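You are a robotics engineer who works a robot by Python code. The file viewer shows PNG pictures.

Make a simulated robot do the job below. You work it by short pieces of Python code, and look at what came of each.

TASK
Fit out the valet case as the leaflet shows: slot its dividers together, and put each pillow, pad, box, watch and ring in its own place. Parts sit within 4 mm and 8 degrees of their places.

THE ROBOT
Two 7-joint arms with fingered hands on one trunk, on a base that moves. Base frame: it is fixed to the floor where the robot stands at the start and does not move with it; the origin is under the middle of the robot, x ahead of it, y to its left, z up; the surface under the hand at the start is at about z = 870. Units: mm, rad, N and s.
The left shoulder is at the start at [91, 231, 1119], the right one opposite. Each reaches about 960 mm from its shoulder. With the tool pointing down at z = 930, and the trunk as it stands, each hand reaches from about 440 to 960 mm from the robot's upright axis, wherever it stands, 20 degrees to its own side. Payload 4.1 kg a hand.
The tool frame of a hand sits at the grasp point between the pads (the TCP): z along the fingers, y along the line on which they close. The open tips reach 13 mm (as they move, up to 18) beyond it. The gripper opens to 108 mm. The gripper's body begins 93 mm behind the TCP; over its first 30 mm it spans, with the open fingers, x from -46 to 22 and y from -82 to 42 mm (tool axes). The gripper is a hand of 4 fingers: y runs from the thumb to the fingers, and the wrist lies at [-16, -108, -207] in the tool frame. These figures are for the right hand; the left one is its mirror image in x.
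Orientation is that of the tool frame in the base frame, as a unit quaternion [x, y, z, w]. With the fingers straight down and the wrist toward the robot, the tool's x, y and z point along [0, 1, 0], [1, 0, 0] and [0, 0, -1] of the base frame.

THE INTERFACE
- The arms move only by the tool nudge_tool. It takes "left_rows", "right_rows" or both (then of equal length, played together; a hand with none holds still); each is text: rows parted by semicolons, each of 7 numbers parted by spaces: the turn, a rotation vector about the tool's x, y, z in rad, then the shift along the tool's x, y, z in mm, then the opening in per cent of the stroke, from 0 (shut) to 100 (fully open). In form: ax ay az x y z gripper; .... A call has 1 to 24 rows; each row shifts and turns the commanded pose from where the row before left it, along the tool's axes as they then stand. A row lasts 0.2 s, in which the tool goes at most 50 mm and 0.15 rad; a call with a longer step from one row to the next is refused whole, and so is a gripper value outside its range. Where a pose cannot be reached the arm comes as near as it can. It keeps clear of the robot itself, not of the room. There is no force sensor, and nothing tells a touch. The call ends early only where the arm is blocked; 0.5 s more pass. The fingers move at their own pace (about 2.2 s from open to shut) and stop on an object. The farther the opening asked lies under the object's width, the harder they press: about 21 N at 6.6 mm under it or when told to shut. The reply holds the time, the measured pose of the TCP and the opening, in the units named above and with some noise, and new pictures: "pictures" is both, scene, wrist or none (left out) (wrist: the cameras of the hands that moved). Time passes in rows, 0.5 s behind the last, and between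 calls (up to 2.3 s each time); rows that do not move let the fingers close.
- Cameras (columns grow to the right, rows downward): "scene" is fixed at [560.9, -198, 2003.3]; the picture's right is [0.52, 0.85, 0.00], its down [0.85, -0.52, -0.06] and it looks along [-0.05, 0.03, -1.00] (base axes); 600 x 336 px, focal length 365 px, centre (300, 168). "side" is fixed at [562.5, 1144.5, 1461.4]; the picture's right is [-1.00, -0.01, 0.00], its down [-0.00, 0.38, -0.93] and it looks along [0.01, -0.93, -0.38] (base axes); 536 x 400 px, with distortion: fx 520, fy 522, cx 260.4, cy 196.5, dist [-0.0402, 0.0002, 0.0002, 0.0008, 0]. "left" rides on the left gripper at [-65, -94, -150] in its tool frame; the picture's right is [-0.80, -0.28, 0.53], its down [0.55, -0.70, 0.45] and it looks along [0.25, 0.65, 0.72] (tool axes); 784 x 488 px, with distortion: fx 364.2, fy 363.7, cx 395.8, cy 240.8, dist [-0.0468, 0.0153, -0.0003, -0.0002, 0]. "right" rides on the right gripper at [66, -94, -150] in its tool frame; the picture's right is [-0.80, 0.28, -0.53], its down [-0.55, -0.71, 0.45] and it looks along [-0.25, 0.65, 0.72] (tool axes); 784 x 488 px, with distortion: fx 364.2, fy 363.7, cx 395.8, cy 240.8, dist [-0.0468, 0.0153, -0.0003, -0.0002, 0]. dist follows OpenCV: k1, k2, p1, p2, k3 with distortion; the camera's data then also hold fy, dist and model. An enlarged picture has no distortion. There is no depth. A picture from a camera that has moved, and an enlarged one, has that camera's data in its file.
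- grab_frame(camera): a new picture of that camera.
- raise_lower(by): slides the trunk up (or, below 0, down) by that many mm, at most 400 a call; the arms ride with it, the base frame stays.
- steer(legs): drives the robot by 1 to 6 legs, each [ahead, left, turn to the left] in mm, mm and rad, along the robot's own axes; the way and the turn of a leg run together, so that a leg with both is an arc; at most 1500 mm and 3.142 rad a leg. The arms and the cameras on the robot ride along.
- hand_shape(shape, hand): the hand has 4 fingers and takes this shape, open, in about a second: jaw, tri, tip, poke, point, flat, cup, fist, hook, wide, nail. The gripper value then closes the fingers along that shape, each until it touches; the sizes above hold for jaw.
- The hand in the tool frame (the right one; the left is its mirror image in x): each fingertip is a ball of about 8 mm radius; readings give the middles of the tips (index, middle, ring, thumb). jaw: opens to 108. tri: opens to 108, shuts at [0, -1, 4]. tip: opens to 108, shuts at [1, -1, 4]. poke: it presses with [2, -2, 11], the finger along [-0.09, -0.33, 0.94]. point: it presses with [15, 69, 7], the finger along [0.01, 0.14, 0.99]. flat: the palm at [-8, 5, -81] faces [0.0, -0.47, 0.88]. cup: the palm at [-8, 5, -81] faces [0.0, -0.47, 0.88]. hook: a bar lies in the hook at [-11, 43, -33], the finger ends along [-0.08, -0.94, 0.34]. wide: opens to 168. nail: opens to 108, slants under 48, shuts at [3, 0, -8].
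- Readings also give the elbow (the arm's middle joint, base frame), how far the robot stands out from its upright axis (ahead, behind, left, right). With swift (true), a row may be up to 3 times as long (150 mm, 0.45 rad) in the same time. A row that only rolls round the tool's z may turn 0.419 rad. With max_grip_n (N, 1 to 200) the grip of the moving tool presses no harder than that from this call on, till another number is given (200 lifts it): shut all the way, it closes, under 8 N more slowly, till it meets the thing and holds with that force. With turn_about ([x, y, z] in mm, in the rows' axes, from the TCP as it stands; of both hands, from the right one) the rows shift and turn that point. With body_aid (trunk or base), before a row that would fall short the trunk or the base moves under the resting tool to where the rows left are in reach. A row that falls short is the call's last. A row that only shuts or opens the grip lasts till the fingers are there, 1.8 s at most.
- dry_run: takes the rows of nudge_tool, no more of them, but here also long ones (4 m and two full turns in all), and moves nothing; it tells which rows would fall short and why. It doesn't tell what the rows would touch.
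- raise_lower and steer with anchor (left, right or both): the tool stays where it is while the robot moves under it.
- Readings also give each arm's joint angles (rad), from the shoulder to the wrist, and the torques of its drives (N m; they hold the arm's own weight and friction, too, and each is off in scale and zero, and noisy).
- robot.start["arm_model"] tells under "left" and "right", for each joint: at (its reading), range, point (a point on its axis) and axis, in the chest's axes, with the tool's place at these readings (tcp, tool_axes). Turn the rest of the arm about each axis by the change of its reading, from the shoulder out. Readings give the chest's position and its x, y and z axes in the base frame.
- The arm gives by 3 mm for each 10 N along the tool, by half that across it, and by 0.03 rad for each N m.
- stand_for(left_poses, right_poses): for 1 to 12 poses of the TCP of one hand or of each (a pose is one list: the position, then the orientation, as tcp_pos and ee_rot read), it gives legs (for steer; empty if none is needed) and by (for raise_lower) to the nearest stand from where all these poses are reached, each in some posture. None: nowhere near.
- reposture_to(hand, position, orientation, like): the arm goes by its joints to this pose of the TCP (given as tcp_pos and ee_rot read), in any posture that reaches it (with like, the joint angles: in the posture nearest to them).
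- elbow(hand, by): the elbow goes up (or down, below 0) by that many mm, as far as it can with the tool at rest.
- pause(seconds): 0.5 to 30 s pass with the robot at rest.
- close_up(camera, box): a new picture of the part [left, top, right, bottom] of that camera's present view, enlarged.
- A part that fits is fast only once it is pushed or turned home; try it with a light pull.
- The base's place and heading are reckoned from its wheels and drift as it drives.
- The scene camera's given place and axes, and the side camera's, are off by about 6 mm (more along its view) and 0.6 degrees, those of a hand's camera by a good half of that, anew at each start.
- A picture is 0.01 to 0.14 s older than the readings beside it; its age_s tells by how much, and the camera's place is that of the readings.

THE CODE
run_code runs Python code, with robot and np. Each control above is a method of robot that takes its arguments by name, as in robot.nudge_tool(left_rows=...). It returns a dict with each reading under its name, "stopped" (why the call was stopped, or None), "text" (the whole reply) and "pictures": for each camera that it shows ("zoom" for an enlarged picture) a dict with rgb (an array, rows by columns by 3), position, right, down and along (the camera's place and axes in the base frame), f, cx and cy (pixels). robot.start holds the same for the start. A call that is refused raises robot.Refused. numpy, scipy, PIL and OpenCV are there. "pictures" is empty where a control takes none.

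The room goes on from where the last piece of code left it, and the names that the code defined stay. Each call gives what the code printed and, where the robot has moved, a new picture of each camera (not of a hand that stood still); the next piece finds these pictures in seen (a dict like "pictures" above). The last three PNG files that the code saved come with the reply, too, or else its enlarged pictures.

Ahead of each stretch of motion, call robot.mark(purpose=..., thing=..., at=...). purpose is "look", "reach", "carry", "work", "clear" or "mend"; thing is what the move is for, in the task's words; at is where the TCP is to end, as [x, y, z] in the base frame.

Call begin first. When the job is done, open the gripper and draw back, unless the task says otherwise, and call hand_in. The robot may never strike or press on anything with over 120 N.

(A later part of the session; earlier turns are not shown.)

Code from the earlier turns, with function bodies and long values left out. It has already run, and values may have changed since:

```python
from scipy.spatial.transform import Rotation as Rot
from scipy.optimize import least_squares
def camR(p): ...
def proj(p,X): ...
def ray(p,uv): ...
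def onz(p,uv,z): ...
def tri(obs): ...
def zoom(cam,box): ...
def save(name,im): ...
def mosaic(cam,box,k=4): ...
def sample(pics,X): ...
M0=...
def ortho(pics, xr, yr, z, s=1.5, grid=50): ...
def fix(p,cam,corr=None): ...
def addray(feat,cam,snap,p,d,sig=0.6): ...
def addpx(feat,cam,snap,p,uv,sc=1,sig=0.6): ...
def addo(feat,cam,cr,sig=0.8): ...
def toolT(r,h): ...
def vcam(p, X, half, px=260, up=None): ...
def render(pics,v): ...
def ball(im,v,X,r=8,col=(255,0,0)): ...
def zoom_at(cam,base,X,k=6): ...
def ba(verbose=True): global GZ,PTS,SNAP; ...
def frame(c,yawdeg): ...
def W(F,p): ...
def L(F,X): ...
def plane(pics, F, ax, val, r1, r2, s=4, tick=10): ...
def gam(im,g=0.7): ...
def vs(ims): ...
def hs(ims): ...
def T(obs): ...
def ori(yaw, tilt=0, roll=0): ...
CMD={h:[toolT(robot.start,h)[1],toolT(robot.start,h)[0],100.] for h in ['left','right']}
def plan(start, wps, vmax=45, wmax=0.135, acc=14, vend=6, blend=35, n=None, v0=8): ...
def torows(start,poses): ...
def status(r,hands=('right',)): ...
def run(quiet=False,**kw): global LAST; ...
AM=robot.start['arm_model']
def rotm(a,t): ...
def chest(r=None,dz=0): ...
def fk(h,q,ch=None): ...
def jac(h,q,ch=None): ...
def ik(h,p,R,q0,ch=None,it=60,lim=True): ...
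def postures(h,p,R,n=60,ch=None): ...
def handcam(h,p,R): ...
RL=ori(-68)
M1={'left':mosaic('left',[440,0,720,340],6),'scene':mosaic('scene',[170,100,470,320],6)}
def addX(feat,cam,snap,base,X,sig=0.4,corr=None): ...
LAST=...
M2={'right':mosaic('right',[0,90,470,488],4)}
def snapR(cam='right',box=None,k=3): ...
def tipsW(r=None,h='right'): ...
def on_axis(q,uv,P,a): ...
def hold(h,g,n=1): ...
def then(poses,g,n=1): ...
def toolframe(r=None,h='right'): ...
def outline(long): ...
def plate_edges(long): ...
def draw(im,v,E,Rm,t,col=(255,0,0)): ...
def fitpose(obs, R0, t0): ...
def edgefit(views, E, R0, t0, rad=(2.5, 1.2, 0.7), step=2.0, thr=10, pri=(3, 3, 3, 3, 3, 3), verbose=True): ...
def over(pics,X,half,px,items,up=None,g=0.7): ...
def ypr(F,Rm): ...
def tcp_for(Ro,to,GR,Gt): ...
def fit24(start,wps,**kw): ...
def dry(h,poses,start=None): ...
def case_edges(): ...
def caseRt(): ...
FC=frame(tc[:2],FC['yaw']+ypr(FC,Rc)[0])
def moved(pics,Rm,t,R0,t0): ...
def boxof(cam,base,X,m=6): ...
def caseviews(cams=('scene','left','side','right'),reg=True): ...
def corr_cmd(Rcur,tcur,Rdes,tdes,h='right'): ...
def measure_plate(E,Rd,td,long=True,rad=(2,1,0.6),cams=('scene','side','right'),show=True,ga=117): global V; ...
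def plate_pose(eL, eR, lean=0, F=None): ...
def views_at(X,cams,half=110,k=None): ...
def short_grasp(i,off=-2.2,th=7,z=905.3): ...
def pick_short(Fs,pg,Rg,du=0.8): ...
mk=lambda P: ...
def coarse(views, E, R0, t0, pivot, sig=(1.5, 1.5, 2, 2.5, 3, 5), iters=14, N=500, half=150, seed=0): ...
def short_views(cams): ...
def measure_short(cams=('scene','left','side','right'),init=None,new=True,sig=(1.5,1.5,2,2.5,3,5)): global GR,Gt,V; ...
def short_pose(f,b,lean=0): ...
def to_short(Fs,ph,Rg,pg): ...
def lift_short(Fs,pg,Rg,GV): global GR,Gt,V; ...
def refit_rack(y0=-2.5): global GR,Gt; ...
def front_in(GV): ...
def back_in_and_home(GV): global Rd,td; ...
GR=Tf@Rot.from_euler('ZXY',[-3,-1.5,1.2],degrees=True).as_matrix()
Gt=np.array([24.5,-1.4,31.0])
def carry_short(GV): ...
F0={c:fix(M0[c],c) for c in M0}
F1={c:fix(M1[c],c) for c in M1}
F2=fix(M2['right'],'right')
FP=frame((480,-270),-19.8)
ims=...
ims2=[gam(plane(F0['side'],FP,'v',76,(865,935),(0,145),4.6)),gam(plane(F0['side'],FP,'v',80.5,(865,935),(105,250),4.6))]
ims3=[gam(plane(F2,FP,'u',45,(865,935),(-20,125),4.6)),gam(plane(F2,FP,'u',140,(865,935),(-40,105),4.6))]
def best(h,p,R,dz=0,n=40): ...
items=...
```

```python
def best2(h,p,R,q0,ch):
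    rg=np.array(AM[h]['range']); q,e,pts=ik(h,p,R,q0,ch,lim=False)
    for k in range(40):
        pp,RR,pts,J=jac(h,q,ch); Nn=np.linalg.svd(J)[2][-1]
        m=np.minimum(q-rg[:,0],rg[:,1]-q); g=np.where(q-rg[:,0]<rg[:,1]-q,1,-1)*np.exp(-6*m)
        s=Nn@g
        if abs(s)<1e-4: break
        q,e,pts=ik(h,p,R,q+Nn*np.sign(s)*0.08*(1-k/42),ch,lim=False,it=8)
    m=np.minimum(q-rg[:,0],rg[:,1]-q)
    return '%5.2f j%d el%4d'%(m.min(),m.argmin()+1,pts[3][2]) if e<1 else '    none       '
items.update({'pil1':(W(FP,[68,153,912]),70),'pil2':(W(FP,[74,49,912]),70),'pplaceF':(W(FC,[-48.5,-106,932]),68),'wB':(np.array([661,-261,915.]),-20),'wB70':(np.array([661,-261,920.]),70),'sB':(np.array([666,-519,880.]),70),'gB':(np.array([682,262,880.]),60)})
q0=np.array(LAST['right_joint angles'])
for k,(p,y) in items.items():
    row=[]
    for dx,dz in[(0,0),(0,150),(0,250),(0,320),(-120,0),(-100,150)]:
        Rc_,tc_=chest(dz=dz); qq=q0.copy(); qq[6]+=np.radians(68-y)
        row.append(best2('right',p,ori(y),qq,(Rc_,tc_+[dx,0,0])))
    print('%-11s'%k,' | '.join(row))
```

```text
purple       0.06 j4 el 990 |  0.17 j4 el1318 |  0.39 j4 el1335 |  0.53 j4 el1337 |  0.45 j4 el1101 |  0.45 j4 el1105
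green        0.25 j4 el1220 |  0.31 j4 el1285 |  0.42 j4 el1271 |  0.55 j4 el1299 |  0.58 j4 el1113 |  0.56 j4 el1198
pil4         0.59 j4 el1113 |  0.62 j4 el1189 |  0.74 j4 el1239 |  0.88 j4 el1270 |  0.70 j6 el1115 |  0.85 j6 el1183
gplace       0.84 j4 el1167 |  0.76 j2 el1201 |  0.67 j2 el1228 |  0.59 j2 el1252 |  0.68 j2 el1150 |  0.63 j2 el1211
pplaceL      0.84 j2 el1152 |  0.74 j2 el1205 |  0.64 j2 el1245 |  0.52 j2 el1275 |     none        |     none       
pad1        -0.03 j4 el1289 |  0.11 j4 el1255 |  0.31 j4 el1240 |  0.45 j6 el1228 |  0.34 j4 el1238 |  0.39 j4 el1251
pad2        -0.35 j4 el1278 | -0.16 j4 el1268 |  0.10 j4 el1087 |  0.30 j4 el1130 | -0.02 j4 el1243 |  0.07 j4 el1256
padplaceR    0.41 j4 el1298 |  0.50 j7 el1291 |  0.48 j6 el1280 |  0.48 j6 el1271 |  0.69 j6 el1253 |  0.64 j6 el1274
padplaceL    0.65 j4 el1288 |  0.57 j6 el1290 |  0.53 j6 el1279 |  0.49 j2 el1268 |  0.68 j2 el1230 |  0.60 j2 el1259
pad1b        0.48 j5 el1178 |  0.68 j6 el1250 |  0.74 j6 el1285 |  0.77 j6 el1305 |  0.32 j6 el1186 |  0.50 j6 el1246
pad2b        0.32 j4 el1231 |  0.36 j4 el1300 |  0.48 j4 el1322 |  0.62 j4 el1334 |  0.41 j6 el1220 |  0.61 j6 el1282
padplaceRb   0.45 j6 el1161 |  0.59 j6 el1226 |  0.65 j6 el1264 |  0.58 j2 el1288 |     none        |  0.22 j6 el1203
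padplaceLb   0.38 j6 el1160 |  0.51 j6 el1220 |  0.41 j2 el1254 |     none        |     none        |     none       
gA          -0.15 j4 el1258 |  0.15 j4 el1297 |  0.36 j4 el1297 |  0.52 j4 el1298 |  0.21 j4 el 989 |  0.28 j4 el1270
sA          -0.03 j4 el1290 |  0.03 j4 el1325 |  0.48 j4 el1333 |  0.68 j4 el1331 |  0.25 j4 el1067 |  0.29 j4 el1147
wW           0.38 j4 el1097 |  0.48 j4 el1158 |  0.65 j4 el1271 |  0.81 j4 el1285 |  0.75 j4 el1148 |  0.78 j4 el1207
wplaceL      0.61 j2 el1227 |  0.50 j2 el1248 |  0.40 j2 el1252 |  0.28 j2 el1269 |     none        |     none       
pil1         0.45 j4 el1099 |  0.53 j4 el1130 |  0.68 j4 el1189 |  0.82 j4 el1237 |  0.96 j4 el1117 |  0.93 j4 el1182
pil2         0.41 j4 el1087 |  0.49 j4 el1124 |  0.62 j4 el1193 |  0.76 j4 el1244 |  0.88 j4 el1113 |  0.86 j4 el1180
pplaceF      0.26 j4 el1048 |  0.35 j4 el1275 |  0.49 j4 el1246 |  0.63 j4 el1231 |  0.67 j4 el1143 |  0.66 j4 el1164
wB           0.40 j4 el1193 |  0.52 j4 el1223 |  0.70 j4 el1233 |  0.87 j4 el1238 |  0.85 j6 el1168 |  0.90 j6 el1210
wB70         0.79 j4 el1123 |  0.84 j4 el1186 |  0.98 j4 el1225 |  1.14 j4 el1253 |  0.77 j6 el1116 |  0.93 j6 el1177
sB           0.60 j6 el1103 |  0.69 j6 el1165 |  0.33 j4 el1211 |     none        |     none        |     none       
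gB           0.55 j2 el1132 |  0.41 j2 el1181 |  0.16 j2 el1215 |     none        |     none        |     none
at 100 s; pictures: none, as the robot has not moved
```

```python
A_=lambda *a:np.array(a,float)
def rbox(c,half,r,cam):
    c=A_(*c); h=A_(*half)-r; E=[]
    for ax in range(3):
        i,j=[k for k in range(3) if k!=ax]
        for si in(-1,1):
            for sj in(-1,1):
                p=np.zeros(3); p[i]=si*h[i]; p[j]=sj*h[j]; w=cam-(c+p); fi,fj=si*w[i]>r,sj*w[j]>r
                if fi==fj: continue
                e=np.zeros(3); e[ax]=1; n=np.cross(w,e); n/=np.linalg.norm(n)
                if n[i]*si+n[j]*sj<0: n=-n
                E.append((c+p+n*r-e*h[ax],c+p+n*r+e*h[ax],None))
    return E
def circ(c,r,n=16,a0=0,a1=360):
    a=np.radians(np.linspace(a0,a1,n+1)); k=r*(1+(np.radians(a1-a0)/n)**2/12); P=A_(*c)+np.stack([k*np.cos(a),k*np.sin(a),0*a],1)
    return [(P[i],P[i+1],None) for i in range(n)]
def cyl(c,r,z0,z1,cam):
    w=cam[:2]-A_(*c); w/=np.linalg.norm(w); n=A_(-w[1],w[0])
    return [(A_(*(A_(*c)+s*r*n),z0),A_(*(A_(*c)+s*r*n),z1),None) for s in(-1,1)]
def visible(E,cam,boxes,seg=8):
    out=[]
    for a,b,_ in E:
        n=max(1,int(np.linalg.norm(b-a)//seg))
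        for k in range(n):
            p,q=a+(b-a)*k/n,a+(b-a)*(k+1)/n; m=(p+q)/2; d=cam-m; hid=False
            for c,h in boxes:
                with np.errstate(divide='ignore',invalid='ignore'):
                    t0=(A_(*c)-h-m)/d; t1=(A_(*c)+h-m)/d
                lo=np.minimum(t0,t1).max(); hi=np.maximum(t0,t1).min()
                if lo<hi and hi>1e-3: hid=True; break
            if not hid: out.append((p,q,None))
    return out
def m_box(cam): return rbox((0,0,24.25),(43.25,28.65,24.25),3,cam)
def m_pad(cam):
    E=visible(rbox((0,0,14.25),(45.25,32.25,14.25),3,cam),cam,[((s*22,0,39),A_(6,6,11)) for s in(-1,1)])
    for s in(-1,1): E+=cyl((s*22,0),7.75,29,42,cam)
    return E
def m_pil(cam):
    S_=[((0,s*19.3,27),(29.5,8,21.5)) for s in(-1,1)]; occ=[(c,A_(*h)-1.8) for c,h in S_]+[((0,0,25),A_(26,12,20))]
    E=rbox((0,0,2),(45,32,2),1,cam)
    for c,h in S_: E+=rbox(c,h,4,cam)
    return visible(E,cam,occ)
_edgefit,_coarse,_over=edgefit,coarse,over
import inspect
def edgefit(views,E,R0,t0,rad=(2.5,1.2,0.7),step=2.0,thr=10,pri=(3,3,3,3,3,3),verbose=True):
    Rm,t=R0.copy(),t0.copy()
    for rr in rad:
        C=[]
        for vi,(pics,mask) in enumerate(views):
            pos=pics[0]['position']; P=[];D=[]
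            for a,b,ns in (E(Rm.T@(pos-t)) if callable(E) else E):
                l=np.linalg.norm(b-a)
                if l<2.5 or (ns and l<5): continue
                if ns and not any((Rm@n)@(pos-(Rm@a+t))>0.03*np.linalg.norm(pos-t) for n in ns): continue
                for s in (np.arange(1.5,l-1.5,step) if ns else (np.arange(max(1,int(l/step)))+0.5)*l/max(1,int(l/step))): P.append(a+(b-a)*s/l); D.append((b-a)/l)
            P=np.array(P);D=np.array(D)
            if mask is not None: k=mask(P); P,D=P[k],D[k]
            if not len(P): continue
            X=P@Rm.T+t; Dw=D@Rm.T; N=np.cross(X-pos,Dw); N/=np.linalg.norm(N,axis=1)[:,None]
            o=np.arange(-rr-0.3,rr+0.31,0.1)
            prof=sum(sample(pics,X[:,None]+Dw[:,None]*k+N[:,None]*o[None,:,None]) for k in(-.8,-.4,0,.4,.8))/5
            ok=prof.sum(2).min(1)>0
            g=np.linalg.norm(prof[:,4:]-prof[:,:-4],axis=2); oo=o[2:-2]; g2=g*np.exp(-0.5*(oo/rr/1.2)**2); j=g2.argmax(1)
            for i in np.where(ok&(g.max(1)>thr)&(j>0)&(j<len(oo)-1))[0]:
                y=g[i,j[i]-1:j[i]+2]; den=y[0]-2*y[1]+y[2]; dd=np.clip(0.5*(y[0]-y[2])/den,-1,1) if den<0 else 0
                C.append((P[i],N[i],N[i]@X[i]+oo[j[i]]+0.1*dd,vi))
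        P=np.array([c[0] for c in C]);N=np.array([c[1] for c in C]);d=np.array([c[2] for c in C]);Vv=np.array([c[3] for c in C])
        def e(x): return np.sum((P@(Rot.from_rotvec(x[3:]/100).as_matrix()@R0).T+t0+x[:3])*N,1)-d
        x0=np.r_[t-t0,100*Rot.from_matrix(Rm@R0.T).as_rotvec()]
        s=least_squares(lambda x:np.r_[e(x),x/np.array(pri)*0.3],x0,loss='cauchy',f_scale=rr/3)
        fixed=np.array(pri)<0.05
        if fixed.any():
            fr=~fixed
            def full(y): x=np.zeros(6); x[fr]=y; return x
            s=least_squares(lambda y:np.r_[e(full(y)),y/np.array(pri)[fr]*0.3],x0[fr],loss='cauchy',f_scale=rr/3); s.x=full(s.x)
        Rm,t=Rot.from_rotvec(s.x[3:]/100).as_matrix()@R0,t0+s.x[:3]
    if verbose: print('edgefit',[(int((Vv==i).sum()),round(float(np.median(np.abs(e(s.x)[Vv==i]))),2)) for i in sorted(set(Vv))],'moved',s.x)
    return Rm,t
def over(pics,X,half,px,items,up=None,g=0.7):
    p0=pics if isinstance(pics,dict) else pics[0]
    return _over(pics,X,half,px,[(E(Rm.T@(p0['position']-t)) if callable(E) else E,Rm,t,col) for E,Rm,t,col in items],up,g)
ZT=871.0
def Rz(y): return Rot.from_euler('z',y,degrees=True).as_matrix()
INIT=dict(purple=(m_box,-32.5,67.3,-2),green=(m_box,-55,-168,17),pad1=(m_pad,-30.5,152.5,0),pad2=(m_pad,-67.5,-24,0),pil1=(m_pil,68,152.5,0),pil2=(m_pil,74.5,49,0),pil3=(m_pil,57,-65,3),pil4=(m_pil,68,-168,4))
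OBJ={}; tiles=[]
for k,(m,u,v,y) in INIT.items():
    Ro,to=edgefit([(F1['scene'],None),(F0['right'],None)],m,Rz(FP['yaw']+y),W(FP,[u,v,ZT]),rad=(2.5,1.2,0.8),pri=(3,3,.01,.01,.01,5))
    OBJ[k]=[m,Ro,to]; print(k,L(FP,to),ypr(FP,Ro)[0])
    tiles.append(vs([over(F1['scene'],to+[0,0,25],58,340,[(m,Ro,to,(255,0,0))]),over(F0['right'],to+[0,0,25],58,340,[(m,Ro,to,(255,0,0))])]))
save('a.png',vs([hs(tiles[:4]),hs(tiles[4:])]))
```

```text
edgefit [(171, 0.42), (132, 0.15)] moved [-0.01  0.29  0.    0.    0.   -0.14]
purple [-32.6   67.57 871.  ] -2.0827075764607383
edgefit [(158, 0.35), (172, 0.35)] moved [-0.7  -0.97  0.    0.    0.    1.49]
green [ -55.33 -169.15  871.  ] 17.85160414587791
edgefit [(172, 0.25), (136, 0.2)] moved [-0.51  1.25  0.    0.    0.    0.61]
pad1 [-31.4 153.5 871. ] 0.34908421291004227
edgefit [(180, 0.16), (180, 0.2)] moved [-1.93 -1.4   0.    0.    0.   -0.07]
pad2 [-68.84 -25.97 871.  ] -0.03803376946720676
edgefit [(285, 0.29), (197, 0.57)] moved [0.41 0.59 0.   0.   0.   1.33]
pil1 [ 68.19 153.19 871.  ] 0.7633559209929675
edgefit [(267, 0.2), (178, 0.45)] moved [-0.84  0.37  0.    0.    0.    0.14]
pil2 [ 73.59  49.07 871.  ] 0.08197030341371034
edgefit [(254, 0.21), (212, 0.38)] moved [-0.31 -1.    0.    0.    0.    0.76]
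pil3 [ 57.04 -66.04 871.  ] 3.4379910769870876
edgefit [(254, 0.21), (207, 0.28)] moved [-0.81 -2.49  0.    0.    0.    0.66]
pil4 [  68.08 -170.62  871.  ] 4.378405250334437
at 100 s; pictures: a.png
```

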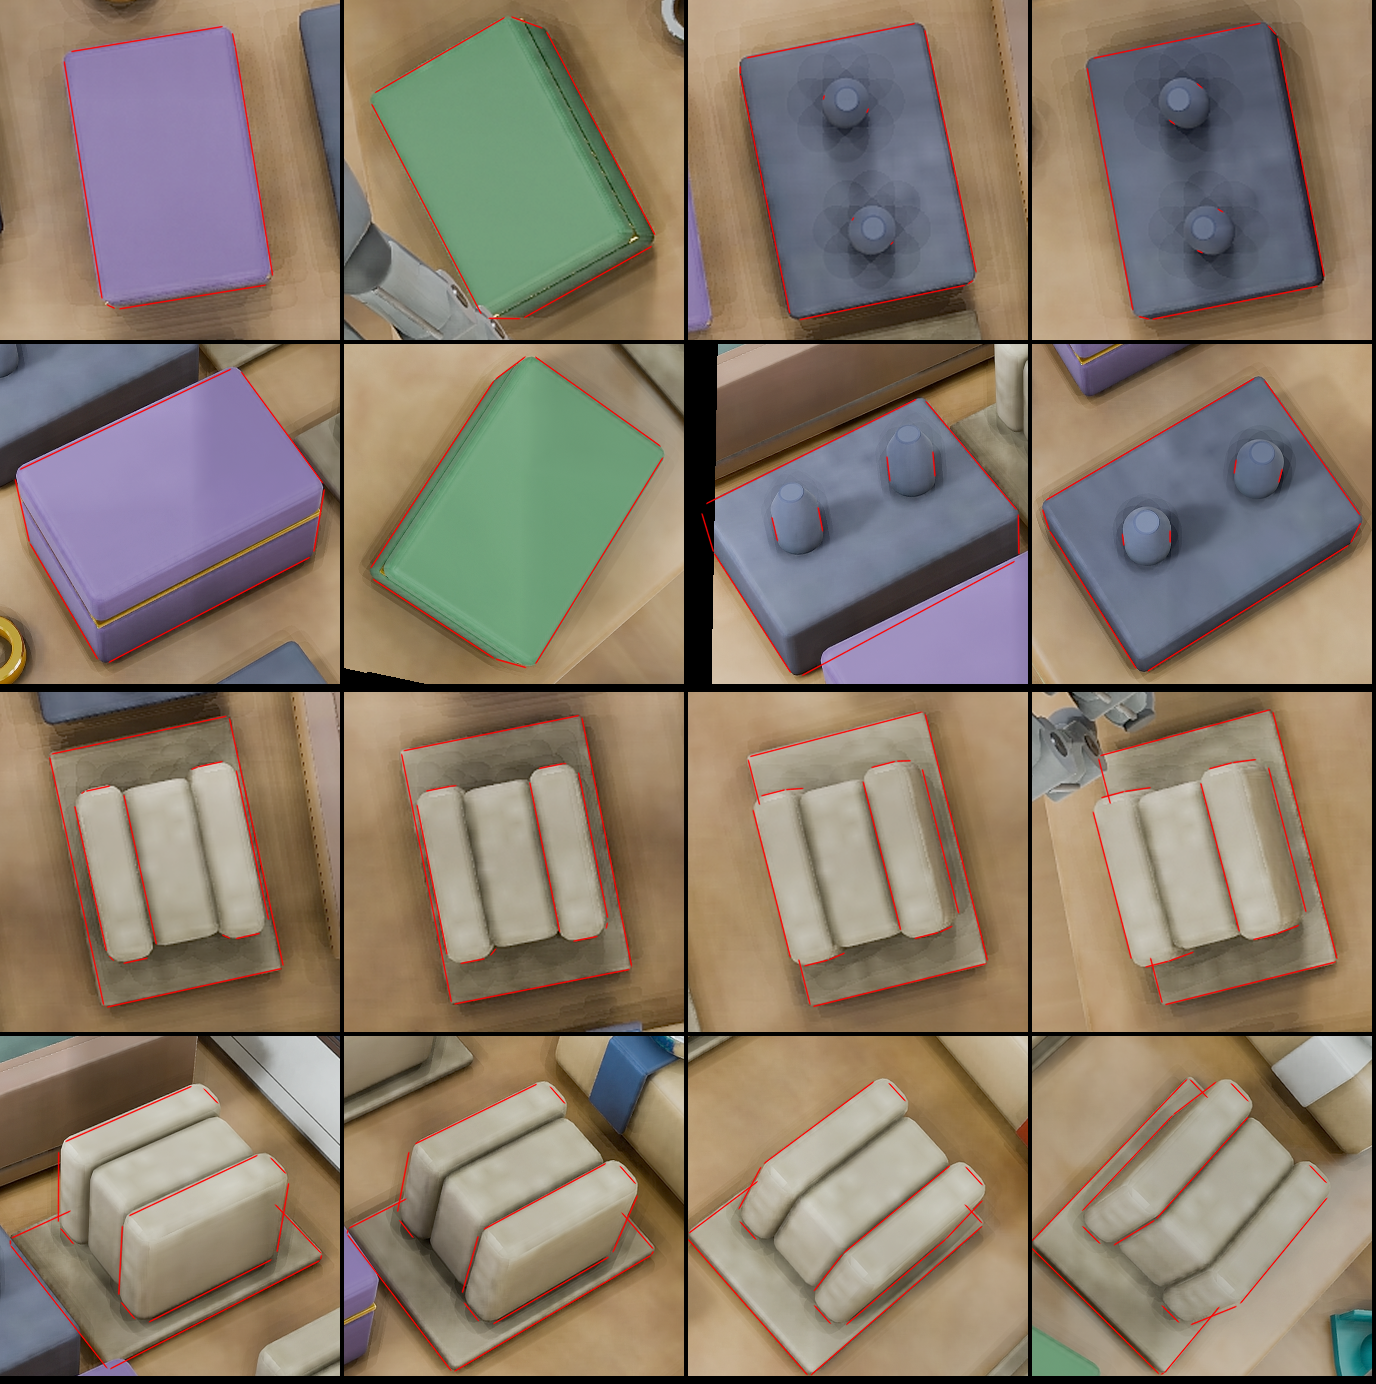

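```python
p0,R0,_=CMD['right']
robot.mark(purpose='clear',thing='short divider',at=(p0+[0,0,260]).tolist())
run(right=[[p0,R0,10]],quiet=True)
r=robot.raise_lower(by=260,anchor='left'); LAST=r
CMD['right']=[p0+[0,0,260],R0,10]
status(r,['left','right']); print(r['trunk travel left (down, up)'],r['robot x, y, heading'])
robot.mark(purpose='reach',thing='purple box',at=(OBJ['purple'][2]+[0,0,45]).tolist())
r=robot.hand_shape(shape='tri',hand='right'); LAST=r; CMD['right'][2]=100; status(r)
```

```text
left t 105.8 tcp [ 701.7  344.1 1190.2] err [ 1.7  4.1 -1.8] rot err deg [-0.23 -0.04  0.15] w 107.6 stopped None
   tips [[-9.3, 61.0, 3.6], [10.3, 62.5, 3.9], [27.5, 62.2, 0.3], [7.1, -61.2, 1.8]] q [1.037, 1.107, -0.635, 1.475, 1.805, -1.377, -0.661] elbow [340.1, 523.1, 1325.4] tau [22.14, 14.79, 10.27, 1.83, -0.4, 0.71, 0.04] chest z 1351.6
right t 105.8 tcp [ 607.5   -4.3 1171.7] err [ 0.17  0.05 -0.88] rot err deg [-0.1   0.34 -0.02] w 11.6 stopped None
   tips [[7.4, 12.9, 3.8], [-10.1, 12.9, 4.1], [-27.0, 13.6, 0.1], [0.0, -12.9, 3.2]] q [1.564, 0.906, -1.442, 1.955, 1.637, -0.728, 0.133] elbow [425.8, -413.0, 1430.7] tau [21.61, 6.33, 10.81, 0.58, -0.85, 1.08, 0.07] chest z 1351.6
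[-860.0, 80.0] [1.9, 2.2, 0.003]
right t 106.7 tcp [ 607.3   -4.2 1171.9] err [-0.03  0.15 -0.68] rot err deg [-0.1   0.34 -0.02] w 104.3 stopped None
   tips [[9.1, 57.7, 5.0], [-8.9, 57.6, 4.9], [-28.2, -8.5, -55.7], [-6.9, -59.1, 2.3]] q [1.564, 0.906, -1.442, 1.955, 1.637, -0.73, 0.133] elbow [425.8, -413.0, 1430.7] tau [21.22, 5.46, 10.77, -0.13, -0.83, 1.04, 0.0] chest z 1351.6
at 107 s; pictures: scene, right, side
```

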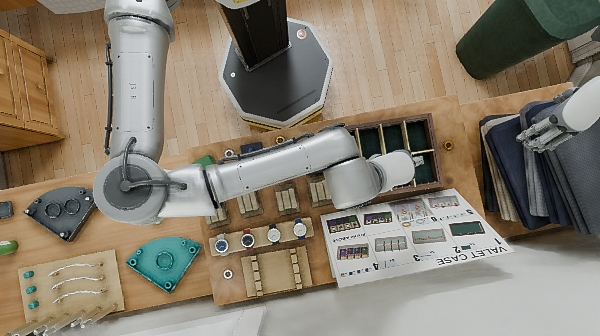

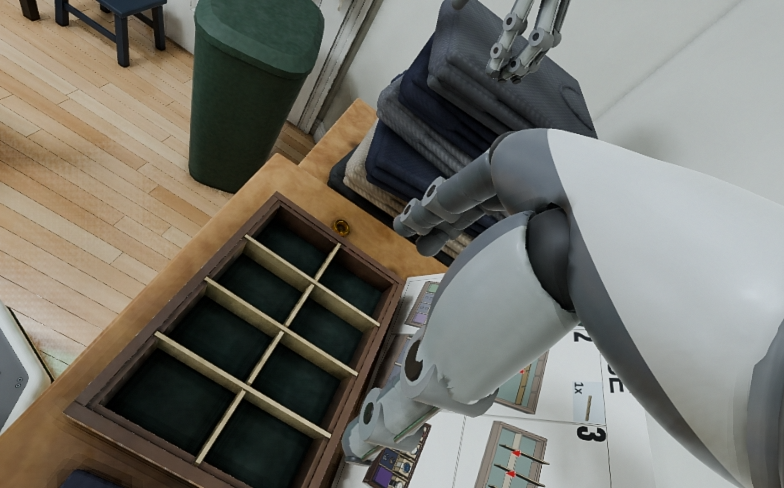

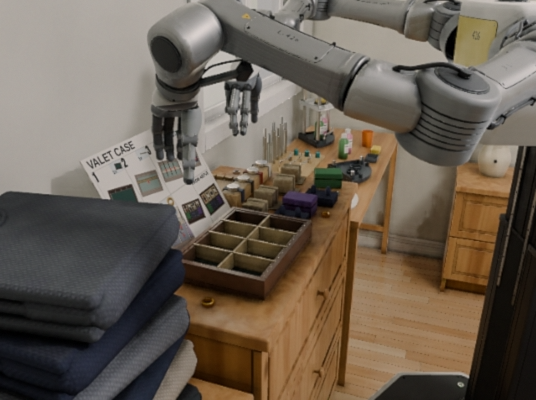

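```python
CMD['left']=[toolT(LAST,'left')[1],RL,100.]
def case_edges2():
    E=[]; up=A_(0,0,1)
    for s in(-1,1):
        E.append((A_(s*110.5,-155.7,920),A_(s*110.5,155.7,920),[up])); E.append((A_(-110.5,s*155.7,920),A_(110.5,s*155.7,920),[up]))
        vsg=[-139.7,-75,-66.7,-4,4,66.7,75,139.7]
        for i in range(0,8,2):
            E.append((A_(s*95,vsg[i],918.5),A_(s*95,vsg[i+1],918.5),[up])); E.append((A_(s*2,vsg[i],920.4),A_(s*2,vsg[i+1],920.4),[up]))
        for a,b in[(-95,-4),(4,95)]: E.append((A_(a,s*139.7,918.5),A_(b,s*139.7,918.5),[up]))
        for c in(-70.6,0,70.9): E.append((A_(-99,c+2*s,920.4),A_(99,c+2*s,920.4),[up]))
    return [(a-[0,0,918.5],b-[0,0,918.5],n) for a,b,n in E]
EC=case_edges2()
V=caseviews(('scene','left','side','right'))
def yaw_of(Ro): return np.degrees(np.arctan2(Ro[1,0],Ro[0,0]))
def objviews(X,cams=('scene','side','right'),half=65): return views_at(X,cams,half)
def fit_obj(k,Vw,free=False,init=None,rad=(2.5,1.2,0.8),mask=None,show=True,extra=[]):
    m,Ro,to=OBJ[k]
    if init: Ro,to=init
    Ro,to=edgefit([(Vw[c],mask) for c in Vw],m,Ro,to,rad=rad,pri=(3,3,3,3,3,4) if free else (3,3,.01,.01,.01,4))
    if show: save('a.png',hs([over(Vw[c],to+[0,0,25],70,440 if len(Vw)<4 else 350,[(m,Ro,to,(255,0,0))]+extra,up=FC['R'][:,0] if c=='scene' else [0,0,1]) for c in Vw]))
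    return Ro,to
k='purple'; m,Ro,to=OBJ[k]; Rg=ori(yaw_of(Ro)+90); pg=to+[0,0,44.5]-Rg@[-1.5,0,0]
pr=fit24(CMD['right'],[(pg+[0,0,70],Rg,68,40),(pg+[0,0,22],Rg,68,13)],acc=9,vend=2,v0=6,blend=35)
d=dry('right',pr); print(len(pr),d); assert 'every row' in d
run(right=pr)
Vw=objviews(to+[0,0,25],('side','right')); R2,t2=fit_obj(k,{'right':Vw['right']}); print((tipsW()-t2)@R2)
save('b.png',over(Vw['side'],to+[0,0,70],(90,80),800,[(m,Ro,to,(255,0,0))],up=[0,0,1]))
```

```text
scene edgefit [(949, 0.12)] moved [-0.   -0.73  2.18  0.14  0.2  -0.  ]
left edgefit [(1779, 0.12)] moved [ 1.2  -0.25  1.06 -0.19 -0.35  0.37]
side edgefit [(1734, 0.14)] moved [-0.07 -0.04  0.64 -0.15 -0.26  0.11]
right edgefit [(1685, 0.13)] moved [-0.77 -1.59  0.88  0.    0.49  0.11]
15 every row is in reach
right t 110.3 tcp [ 470.3 -196.   937.8] err [-0.52 -1.17  0.3 ] rot err deg [ 0.    0.   -0.13] w 74.1 stopped None
   tips [[8.2, 44.7, 5.2], [-8.7, 43.9, 5.0], [-25.9, -8.0, -59.7], [-5.2, -44.0, 3.2]] q [0.902, 1.25, -1.583, 2.232, 0.796, -0.459, 0.278] elbow [283.9, -559.9, 1302.2] tau [12.97, 9.97, 8.17, 5.26, -0.88, 0.99, 0.09] chest z 1355.0
edgefit [(126, 0.18)] moved [-0.96 -0.69  0.    0.    0.    0.06]
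[[ -8.98  44.44  61.6 ]
 [  7.92  43.59  61.8 ]
 [ 24.97  -8.36 126.5 ]
 [  4.16 -44.3   63.6 ]]
at 110 s; pictures: scene, right, side, a.png, b.png
```

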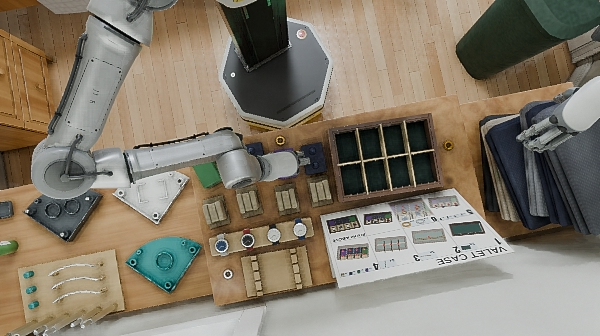

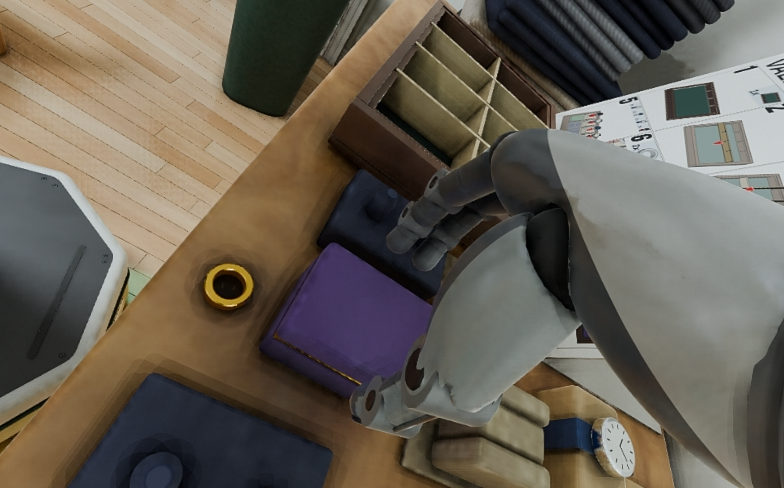

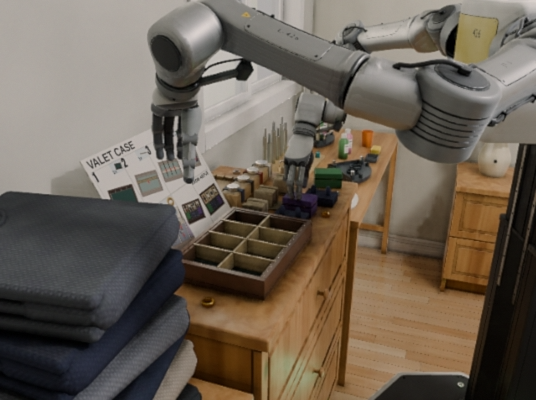

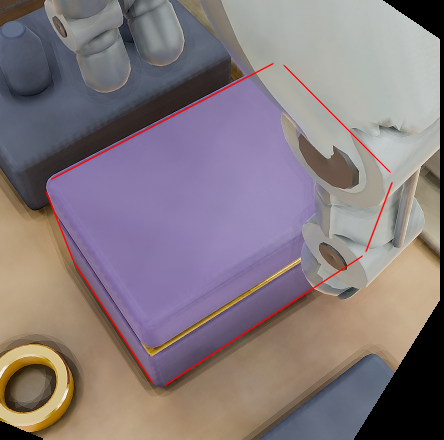

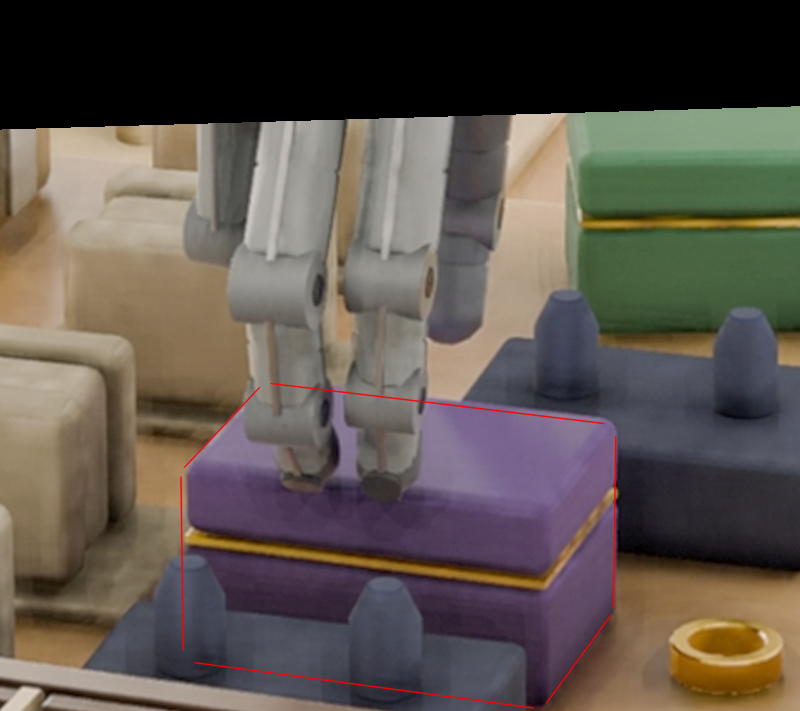

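```python
def grasp(k,pg,Rg,g0,force,wr):
    global GR,Gt
    pr=plan(CMD['right'],[(pg,Rg,g0,10)],acc=4,vend=2,v0=4)
    r=run(right=then(pr,0),max_grip_n=force)
    w=r['right_grip_width']; assert wr[0]<w<wr[1],w
    R,t=toolT(r,'right'); m,Ro,to=OBJ[k]; GR,Gt=R.T@Ro,R.T@(to-t)
def carry(k,thing,uv,zb=927,via=[],ztop=942,zend=884.4):
    pH,RH=tcp_for(FC['R'],W(FC,[*uv,zb]),GR,Gt); p0,R0,_=CMD['right']
    robot.mark(purpose='carry',thing=thing,at=(pH+[0,0,zend-zb]).tolist())
    h=ztop-OBJ[k][2][2]
    pr=fit24(CMD['right'],[(p0+[0,0,h+6],R0,0,20)]+via+[(pH+[0,0,ztop-zb+8],RH,0,36),(pH,RH,0,9)],acc=7,vend=2,v0=3,blend=[22]+[50]*len(via)+[16])
    d=dry('right',pr); print(len(pr),d); assert 'every row' in d
    run(right=pr)
def measure_obj(k,cams=('scene','left','side','right'),rad=(3,1.5,0.8),zmin=None,init=None,new=True):
    global V,GR,Gt
    if new: V=caseviews(cams)
    R,t=toolT(LAST,'right'); Ro,to=init or (R@GR,t+R@Gt)
    mask=None if zmin is None else (lambda P:P[:,2]>zmin)
    Ro,to=fit_obj(k,{c:V[c] for c in cams},True,(Ro,to),rad,mask,extra=[(EC,*caseRt(),(0,255,0))])
    GR,Gt=R.T@Ro,R.T@(to-t); print(k,L(FC,to),'ypr',ypr(FC,Ro),'tips',(tipsW()-to)@Ro)
    return Ro,to
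grasp('purple',pg+[-0.5,-0.3,0],Rg,68,12,(51,60))
carry('purple','purple box',(-48.5,-106.2))
Ro,to=measure_obj('purple')
```

```text
right t 113.4 tcp [ 470.4 -197.1  914.9] err [ 0.08 -1.97 -0.6 ] rot err deg [ 0.    0.   -0.13] w 52.1 stopped None
   tips [[8.4, 33.7, 3.5], [-8.5, 33.9, 3.8], [-26.4, -7.5, -66.5], [-3.0, -36.7, 2.6]] q [0.862, 1.216, -1.58, 2.185, 0.766, -0.442, 0.271] elbow [279.1, -558.5, 1287.1] tau [13.47, 8.16, 7.16, 4.08, -0.65, 0.84, 0.07] chest z 1355.0
16 every row is in reach
right t 117.8 tcp [524.  -11.1 969.6] err [-0.18  1.39 -1.3 ] rot err deg [-0.29  0.29  0.08] w 52.0 stopped None
   tips [[10.9, 33.6, 3.6], [-8.8, 33.7, 4.3], [-26.5, -4.0, -70.5], [-3.0, -36.7, 2.6]] q [1.079, 0.813, -1.513, 2.089, 0.782, -0.737, 0.552] elbow [399.3, -437.1, 1252.4] tau [18.03, 5.54, 9.89, 4.68, -1.06, 0.99, 0.08] chest z 1352.3
scene edgefit [(1536, 0.13)] moved [ 0.07 -0.49  1.38  0.28  0.51  0.04]
left edgefit [(1585, 0.1)] moved [ 0.73 -1.67  1.84 -0.23 -0.21  0.33]
side edgefit [(1541, 0.14)] moved [-0.41  3.45  2.38 -0.06 -0.23  0.04]
right edgefit [(874, 0.11)] moved [-1.27 -0.67  1.62 -0.08  0.34 -0.09]
edgefit [(108, 0.34), (145, 0.15), (146, 0.15), (112, 0.29)] moved [-1.73 -3.18 -1.4  -4.02  2.36  0.17]
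purple [ -49.71 -108.87  924.28] ypr [ 0.2  -3.02  0.54] tips [[-11.7   33.    43.22]
 [  8.01  33.06  42.65]
 [ 25.07  -8.13 115.75]
 [  1.93 -37.32  41.06]]
at 118 s; pictures: scene, right, side, a.png
```

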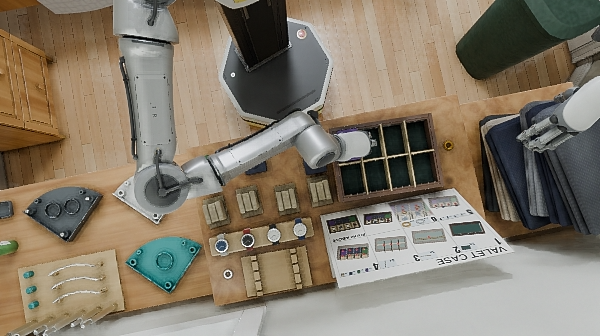

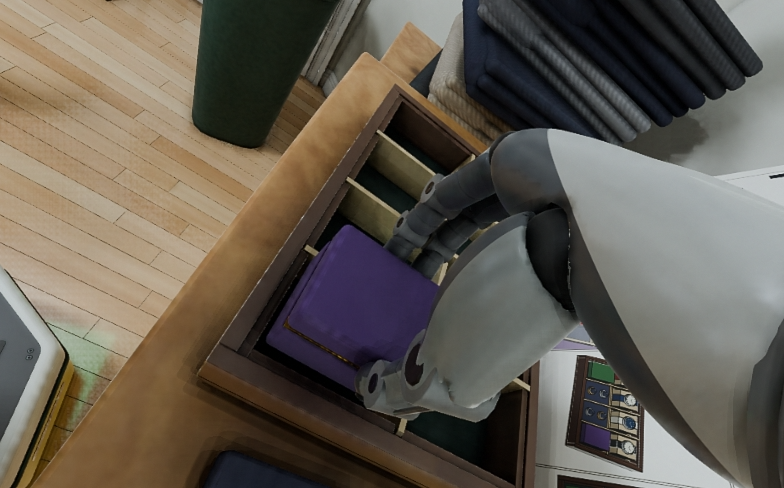

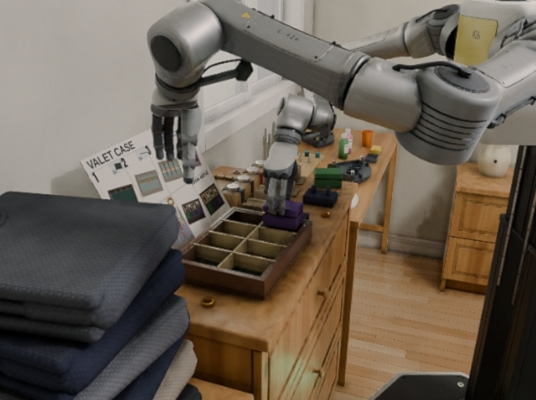

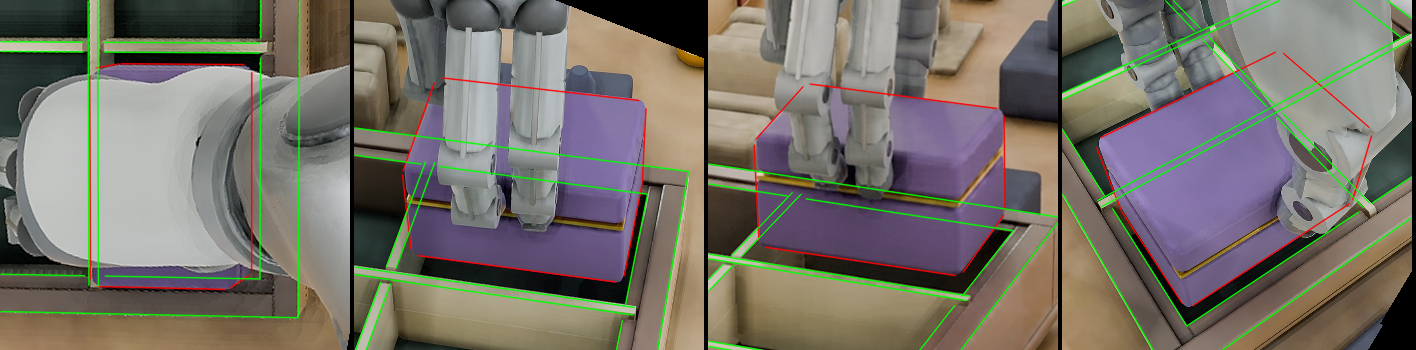

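```python
def lower(k,uv,zb,z1=921.5):
    p1,R1=corr_cmd(Ro,to,FC['R'],W(FC,[*uv,z1]))
    run(right=plan(CMD['right'],[(p1,R1,0,6),(p1+[0,0,zb-z1],R1,0,9)],acc=3,vend=1.5,v0=3,blend=2))
lower('purple',(-48.5,-106.2),885.8)
Ro,to=measure_obj('purple',zmin=30,rad=(2,1,0.7))
```

```text
right t 120.1 tcp [525.4 -13.3 934.3] err [ 0.43 -0.71  1.92] rot err deg [-0.26 -0.11  0.12] w 52.4 stopped None
   tips [[10.9, 33.6, 3.6], [-9.7, 32.8, 3.8], [-26.5, -4.0, -70.5], [-3.0, -36.7, 2.6]] q [0.969, 0.796, -1.501, 2.032, 0.658, -0.668, 0.532] elbow [379.7, -440.4, 1219.6] tau [16.87, 4.81, 8.27, 4.06, -0.76, 0.58, -0.08] chest z 1352.7
scene edgefit [(1592, 0.13)] moved [ 0.07 -0.48  1.35  0.27  0.5   0.03]
left edgefit [(1677, 0.14)] moved [ 1.08 -0.69  1.07 -0.04 -0.39  0.28]
side edgefit [(1538, 0.14)] moved [-0.43  3.77  2.55 -0.07 -0.2   0.01]
right edgefit [(885, 0.12)] moved [ 0.27 -0.75  1.02 -0.17  0.25 -0.12]
edgefit [(39, 0.06), (51, 0.41), (57, 0.17), (40, 0.04)] moved [-1.01  0.51  0.46  2.84 -0.12 -0.21]
purple [ -48.01 -107.74  889.44] ypr [-0.09  1.71  0.21] tips [[-11.05  34.01  41.75]
 [  9.55  33.19  41.87]
 [ 25.09  -5.08 115.7 ]
 [  2.74 -36.31  41.6 ]]
at 120 s; pictures: scene, right, side, a.png
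```

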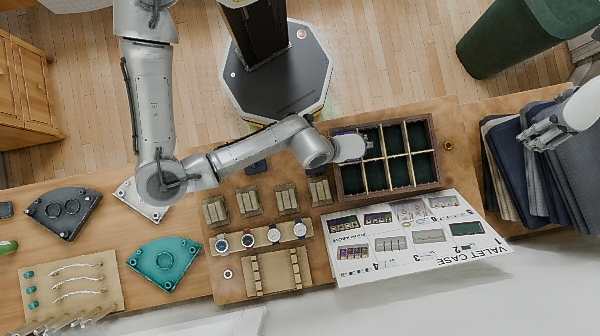

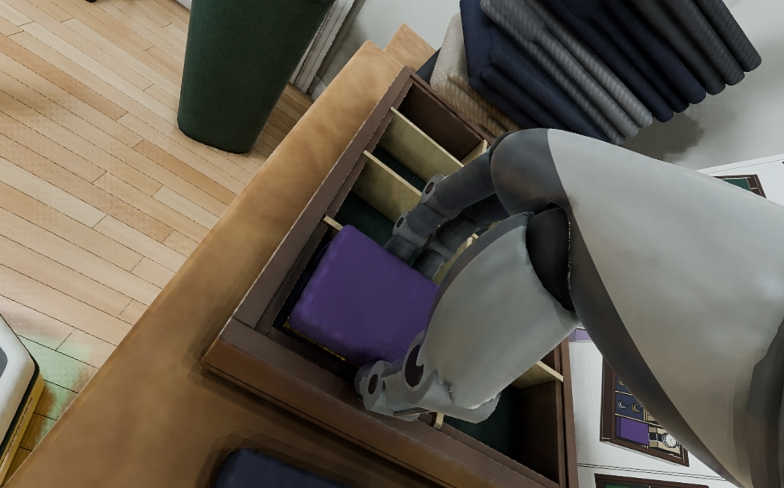

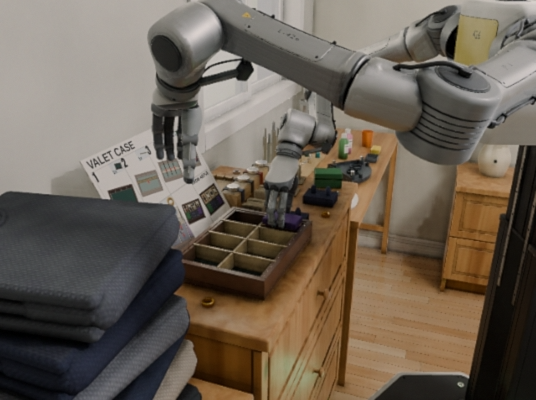

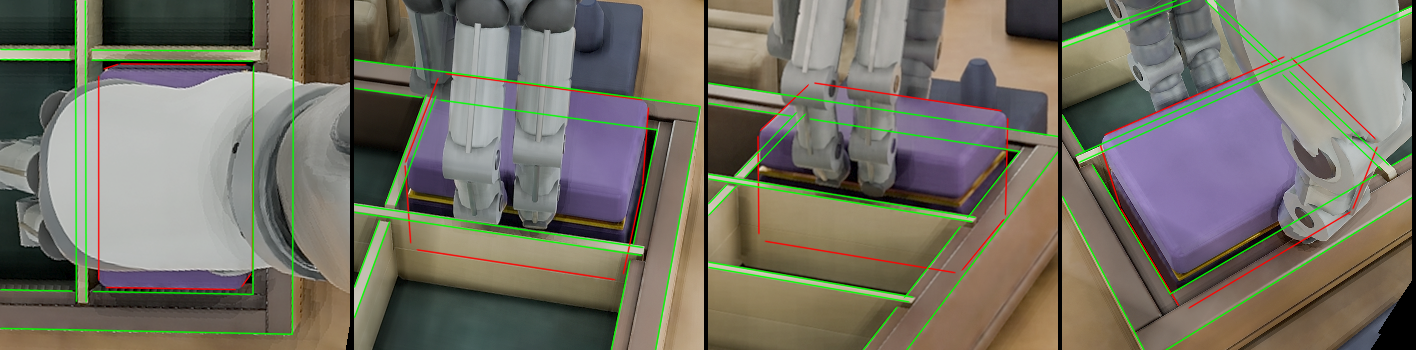

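```python
def release(thing,g,d=[0,0,0],up=50):
    p0,R0,_=CMD['right']; p1=p0+FC['R']@np.array(d,float)
    robot.mark(purpose='clear',thing=thing,at=(p1+[0,0,up]).tolist())
    run(right=([[p1,R0,0]]*2 if np.any(d) else [])+[[p1,R0,g]],quiet=True)
def goto(thing,pg,Rg,g,grel,hov=22,up=48,via=[]):
    p0,R0,_=CMD['right']; robot.mark(purpose='reach',thing=thing,at=pg.tolist())
    zt=max(p0[2]+up,pg[2]+hov+30)
    pr=fit24(CMD['right'],[(p0+[0,0,up],R0,grel,22)]+via+[(np.r_[pg[:2],max(zt-10,pg[2]+hov+28)],Rg,g,42),(pg+[0,0,hov],Rg,g,12)],acc=9,vend=2,v0=6,blend=[24]+[50]*len(via)+[24])
    d=dry('right',pr); print(len(pr),d); assert 'every row' in d
    run(right=pr)
def check_placed(k,uv,cams=('scene','left','side'),zmin=32,z=884.4,new=True):
    global V
    if new: V=caseviews(cams)
    m=OBJ[k][0]; Ro,to=edgefit([(V[c],lambda P:P[:,2]>zmin) for c in cams],m,FC['R'],W(FC,[*uv,z]),rad=(3,1.5,0.8),pri=(3,3,2,.01,.01,4))
    print('placed',k,L(FC,to)-[*uv,z],'yaw',ypr(FC,Ro)[0]); OBJ[k][1:]=[Ro,to]
    save('b.png',hs([over(V[c],to+[0,0,35],65,440,[(m,Ro,to,(255,0,0))],up=FC['R'][:,0] if c=='scene' else [0,0,1]) for c in cams]))
release('purple box',60,[0,1,-2])
k='green'; m,Ro,to=OBJ[k]; Rg=ori(yaw_of(Ro)+90); pg=to+[0,0,43.5]-Rg@[-1.5,0,0]
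goto('green box',pg,Rg,68,60)
Vw=objviews(to+[0,0,25],('right',)); R2,t2=fit_obj(k,Vw); print((tipsW()-t2)@R2)
check_placed('purple',(-48.5,-106.2))
```

```text
18 every row is in reach
right t 126.7 tcp [ 369.7 -410.1  937.3] err [0.56 0.25 0.8 ] rot err deg [-0.   -0.11 -0.23] w 75.7 stopped None
   tips [[9.8, 44.1, 4.1], [-8.8, 43.9, 3.9], [-27.7, -7.8, -59.7], [-4.6, -44.9, 3.1]] q [1.129, 1.66, -1.847, 2.108, 2.304, -0.536, -1.581] elbow [188.1, -603.7, 1416.4] tau [10.25, 8.92, 5.99, 2.85, 0.04, 0.16, 0.09] chest z 1349.6
edgefit [(125, 0.1)] moved [-0.23 -0.5   0.    0.    0.   -0.15]
[[-10.42  44.9   62.18]
 [  8.17  44.66  62.42]
 [ 26.82  -7.09 126.05]
 [  3.75 -44.13  63.21]]
scene edgefit [(1690, 0.14)] moved [ 0.08 -0.38  1.04  0.3   0.49  0.02]
left edgefit [(1734, 0.12)] moved [ 1.17 -0.36  0.09 -0.02 -0.15  0.3 ]
side edgefit [(1588, 0.14)] moved [-0.04 -0.29  0.52 -0.18 -0.24  0.08]
edgefit [(78, 0.1), (79, 0.07), (78, 0.07)] moved [ 0.07 -0.59  1.26  0.    0.   -0.09]
placed purple [ 0.28 -0.52  1.26] yaw -0.051722587012649826
at 127 s; pictures: scene, right, side, a.png, b.png
```

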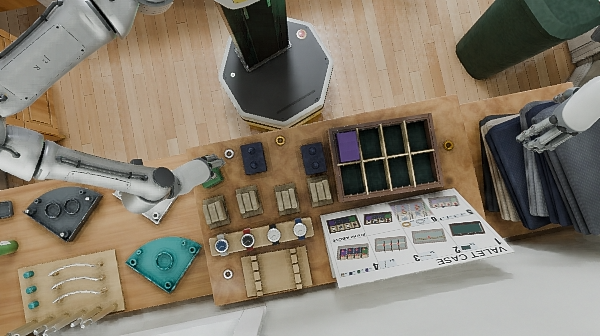

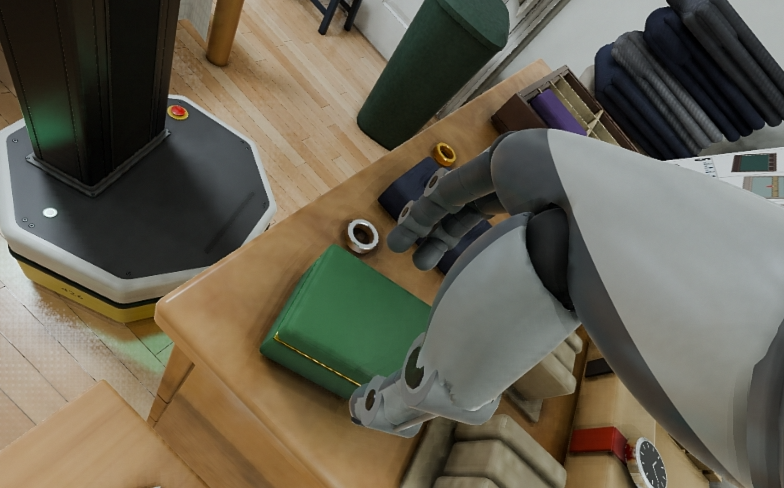

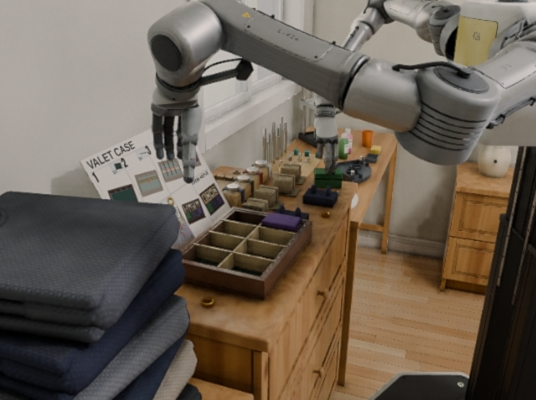

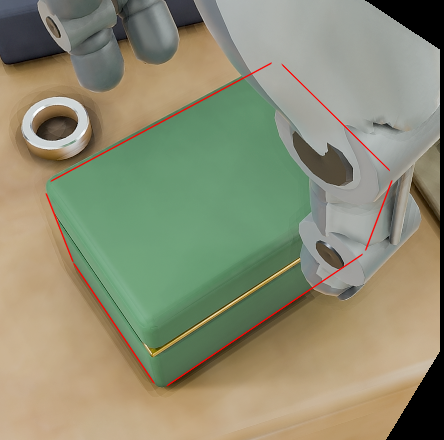

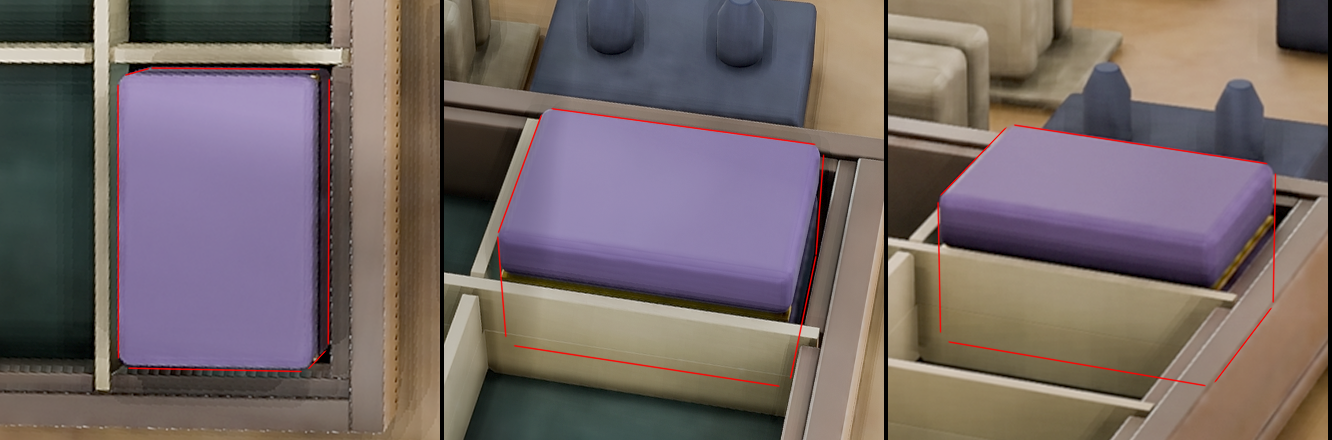

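```python
grasp('green',pg,Rg,68,12,(50,60))
GR=GR@Rot.from_euler('x',-1.2,degrees=True).as_matrix(); Gt=Gt+[0,-1.8,1]
carry('green','green box',(-48.5,106.3),ztop=950)
Ro,to=measure_obj('green')
```

```text
right t 129.3 tcp [ 370.1 -410.8  913.9] err [ 0.96 -0.45 -0.6 ] rot err deg [-0.   -0.11 -0.23] w 52.7 stopped None
   tips [[9.2, 31.9, 4.0], [-9.2, 31.5, 4.5], [-27.7, -7.4, -61.3], [-3.7, -36.7, 2.3]] q [1.079, 1.611, -1.834, 2.065, 2.318, -0.508, -1.616] elbow [198.2, -602.4, 1402.4] tau [9.99, 9.39, 6.23, 2.29, 0.2, 0.16, 0.05] chest z 1349.6
24 every row is in reach
right t 135.3 tcp [606.8 186.5 971.2] err [0.38 0.09 0.28] rot err deg [-0.12  0.02 -0.04] w 50.6 stopped None
   tips [[9.7, 31.8, 5.2], [-9.2, 31.5, 4.5], [-26.8, -4.5, -71.0], [-3.7, -36.7, 2.3]] q [1.29, 0.307, -1.548, 1.52, 0.97, -0.665, 0.529] elbow [457.9, -239.3, 1263.4] tau [22.56, 3.31, 10.56, 3.39, -0.95, 1.1, -0.07] chest z 1355.4
scene edgefit [(1213, 0.15)] moved [ 0.18 -0.27  0.1   0.78  0.33  0.1 ]
left edgefit [(1082, 0.15)] moved [ 0.7  -1.65  0.2  -0.5  -0.02  0.17]
side edgefit [(1042, 0.14)] moved [-0.34  2.88  2.06 -0.35 -0.12 -0.18]
right edgefit [(438, 0.07)] moved [-1.14  0.66  1.42 -0.27  0.75  0.02]
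edgefit [(57, 0.42), (125, 0.31), (145, 0.18), (126, 0.11)] moved [-1.14 -2.6  -1.08 -2.58  0.12 -0.03]
green [-48.23 103.59 926.2 ] ypr [-0.06 -1.52 -0.52] tips [[ -9.67  34.24  41.39]
 [  9.23  33.84  41.94]
 [ 27.19  -5.61 115.61]
 [  3.47 -34.37  41.09]]
at 135 s; pictures: scene, right, side, a.png
```

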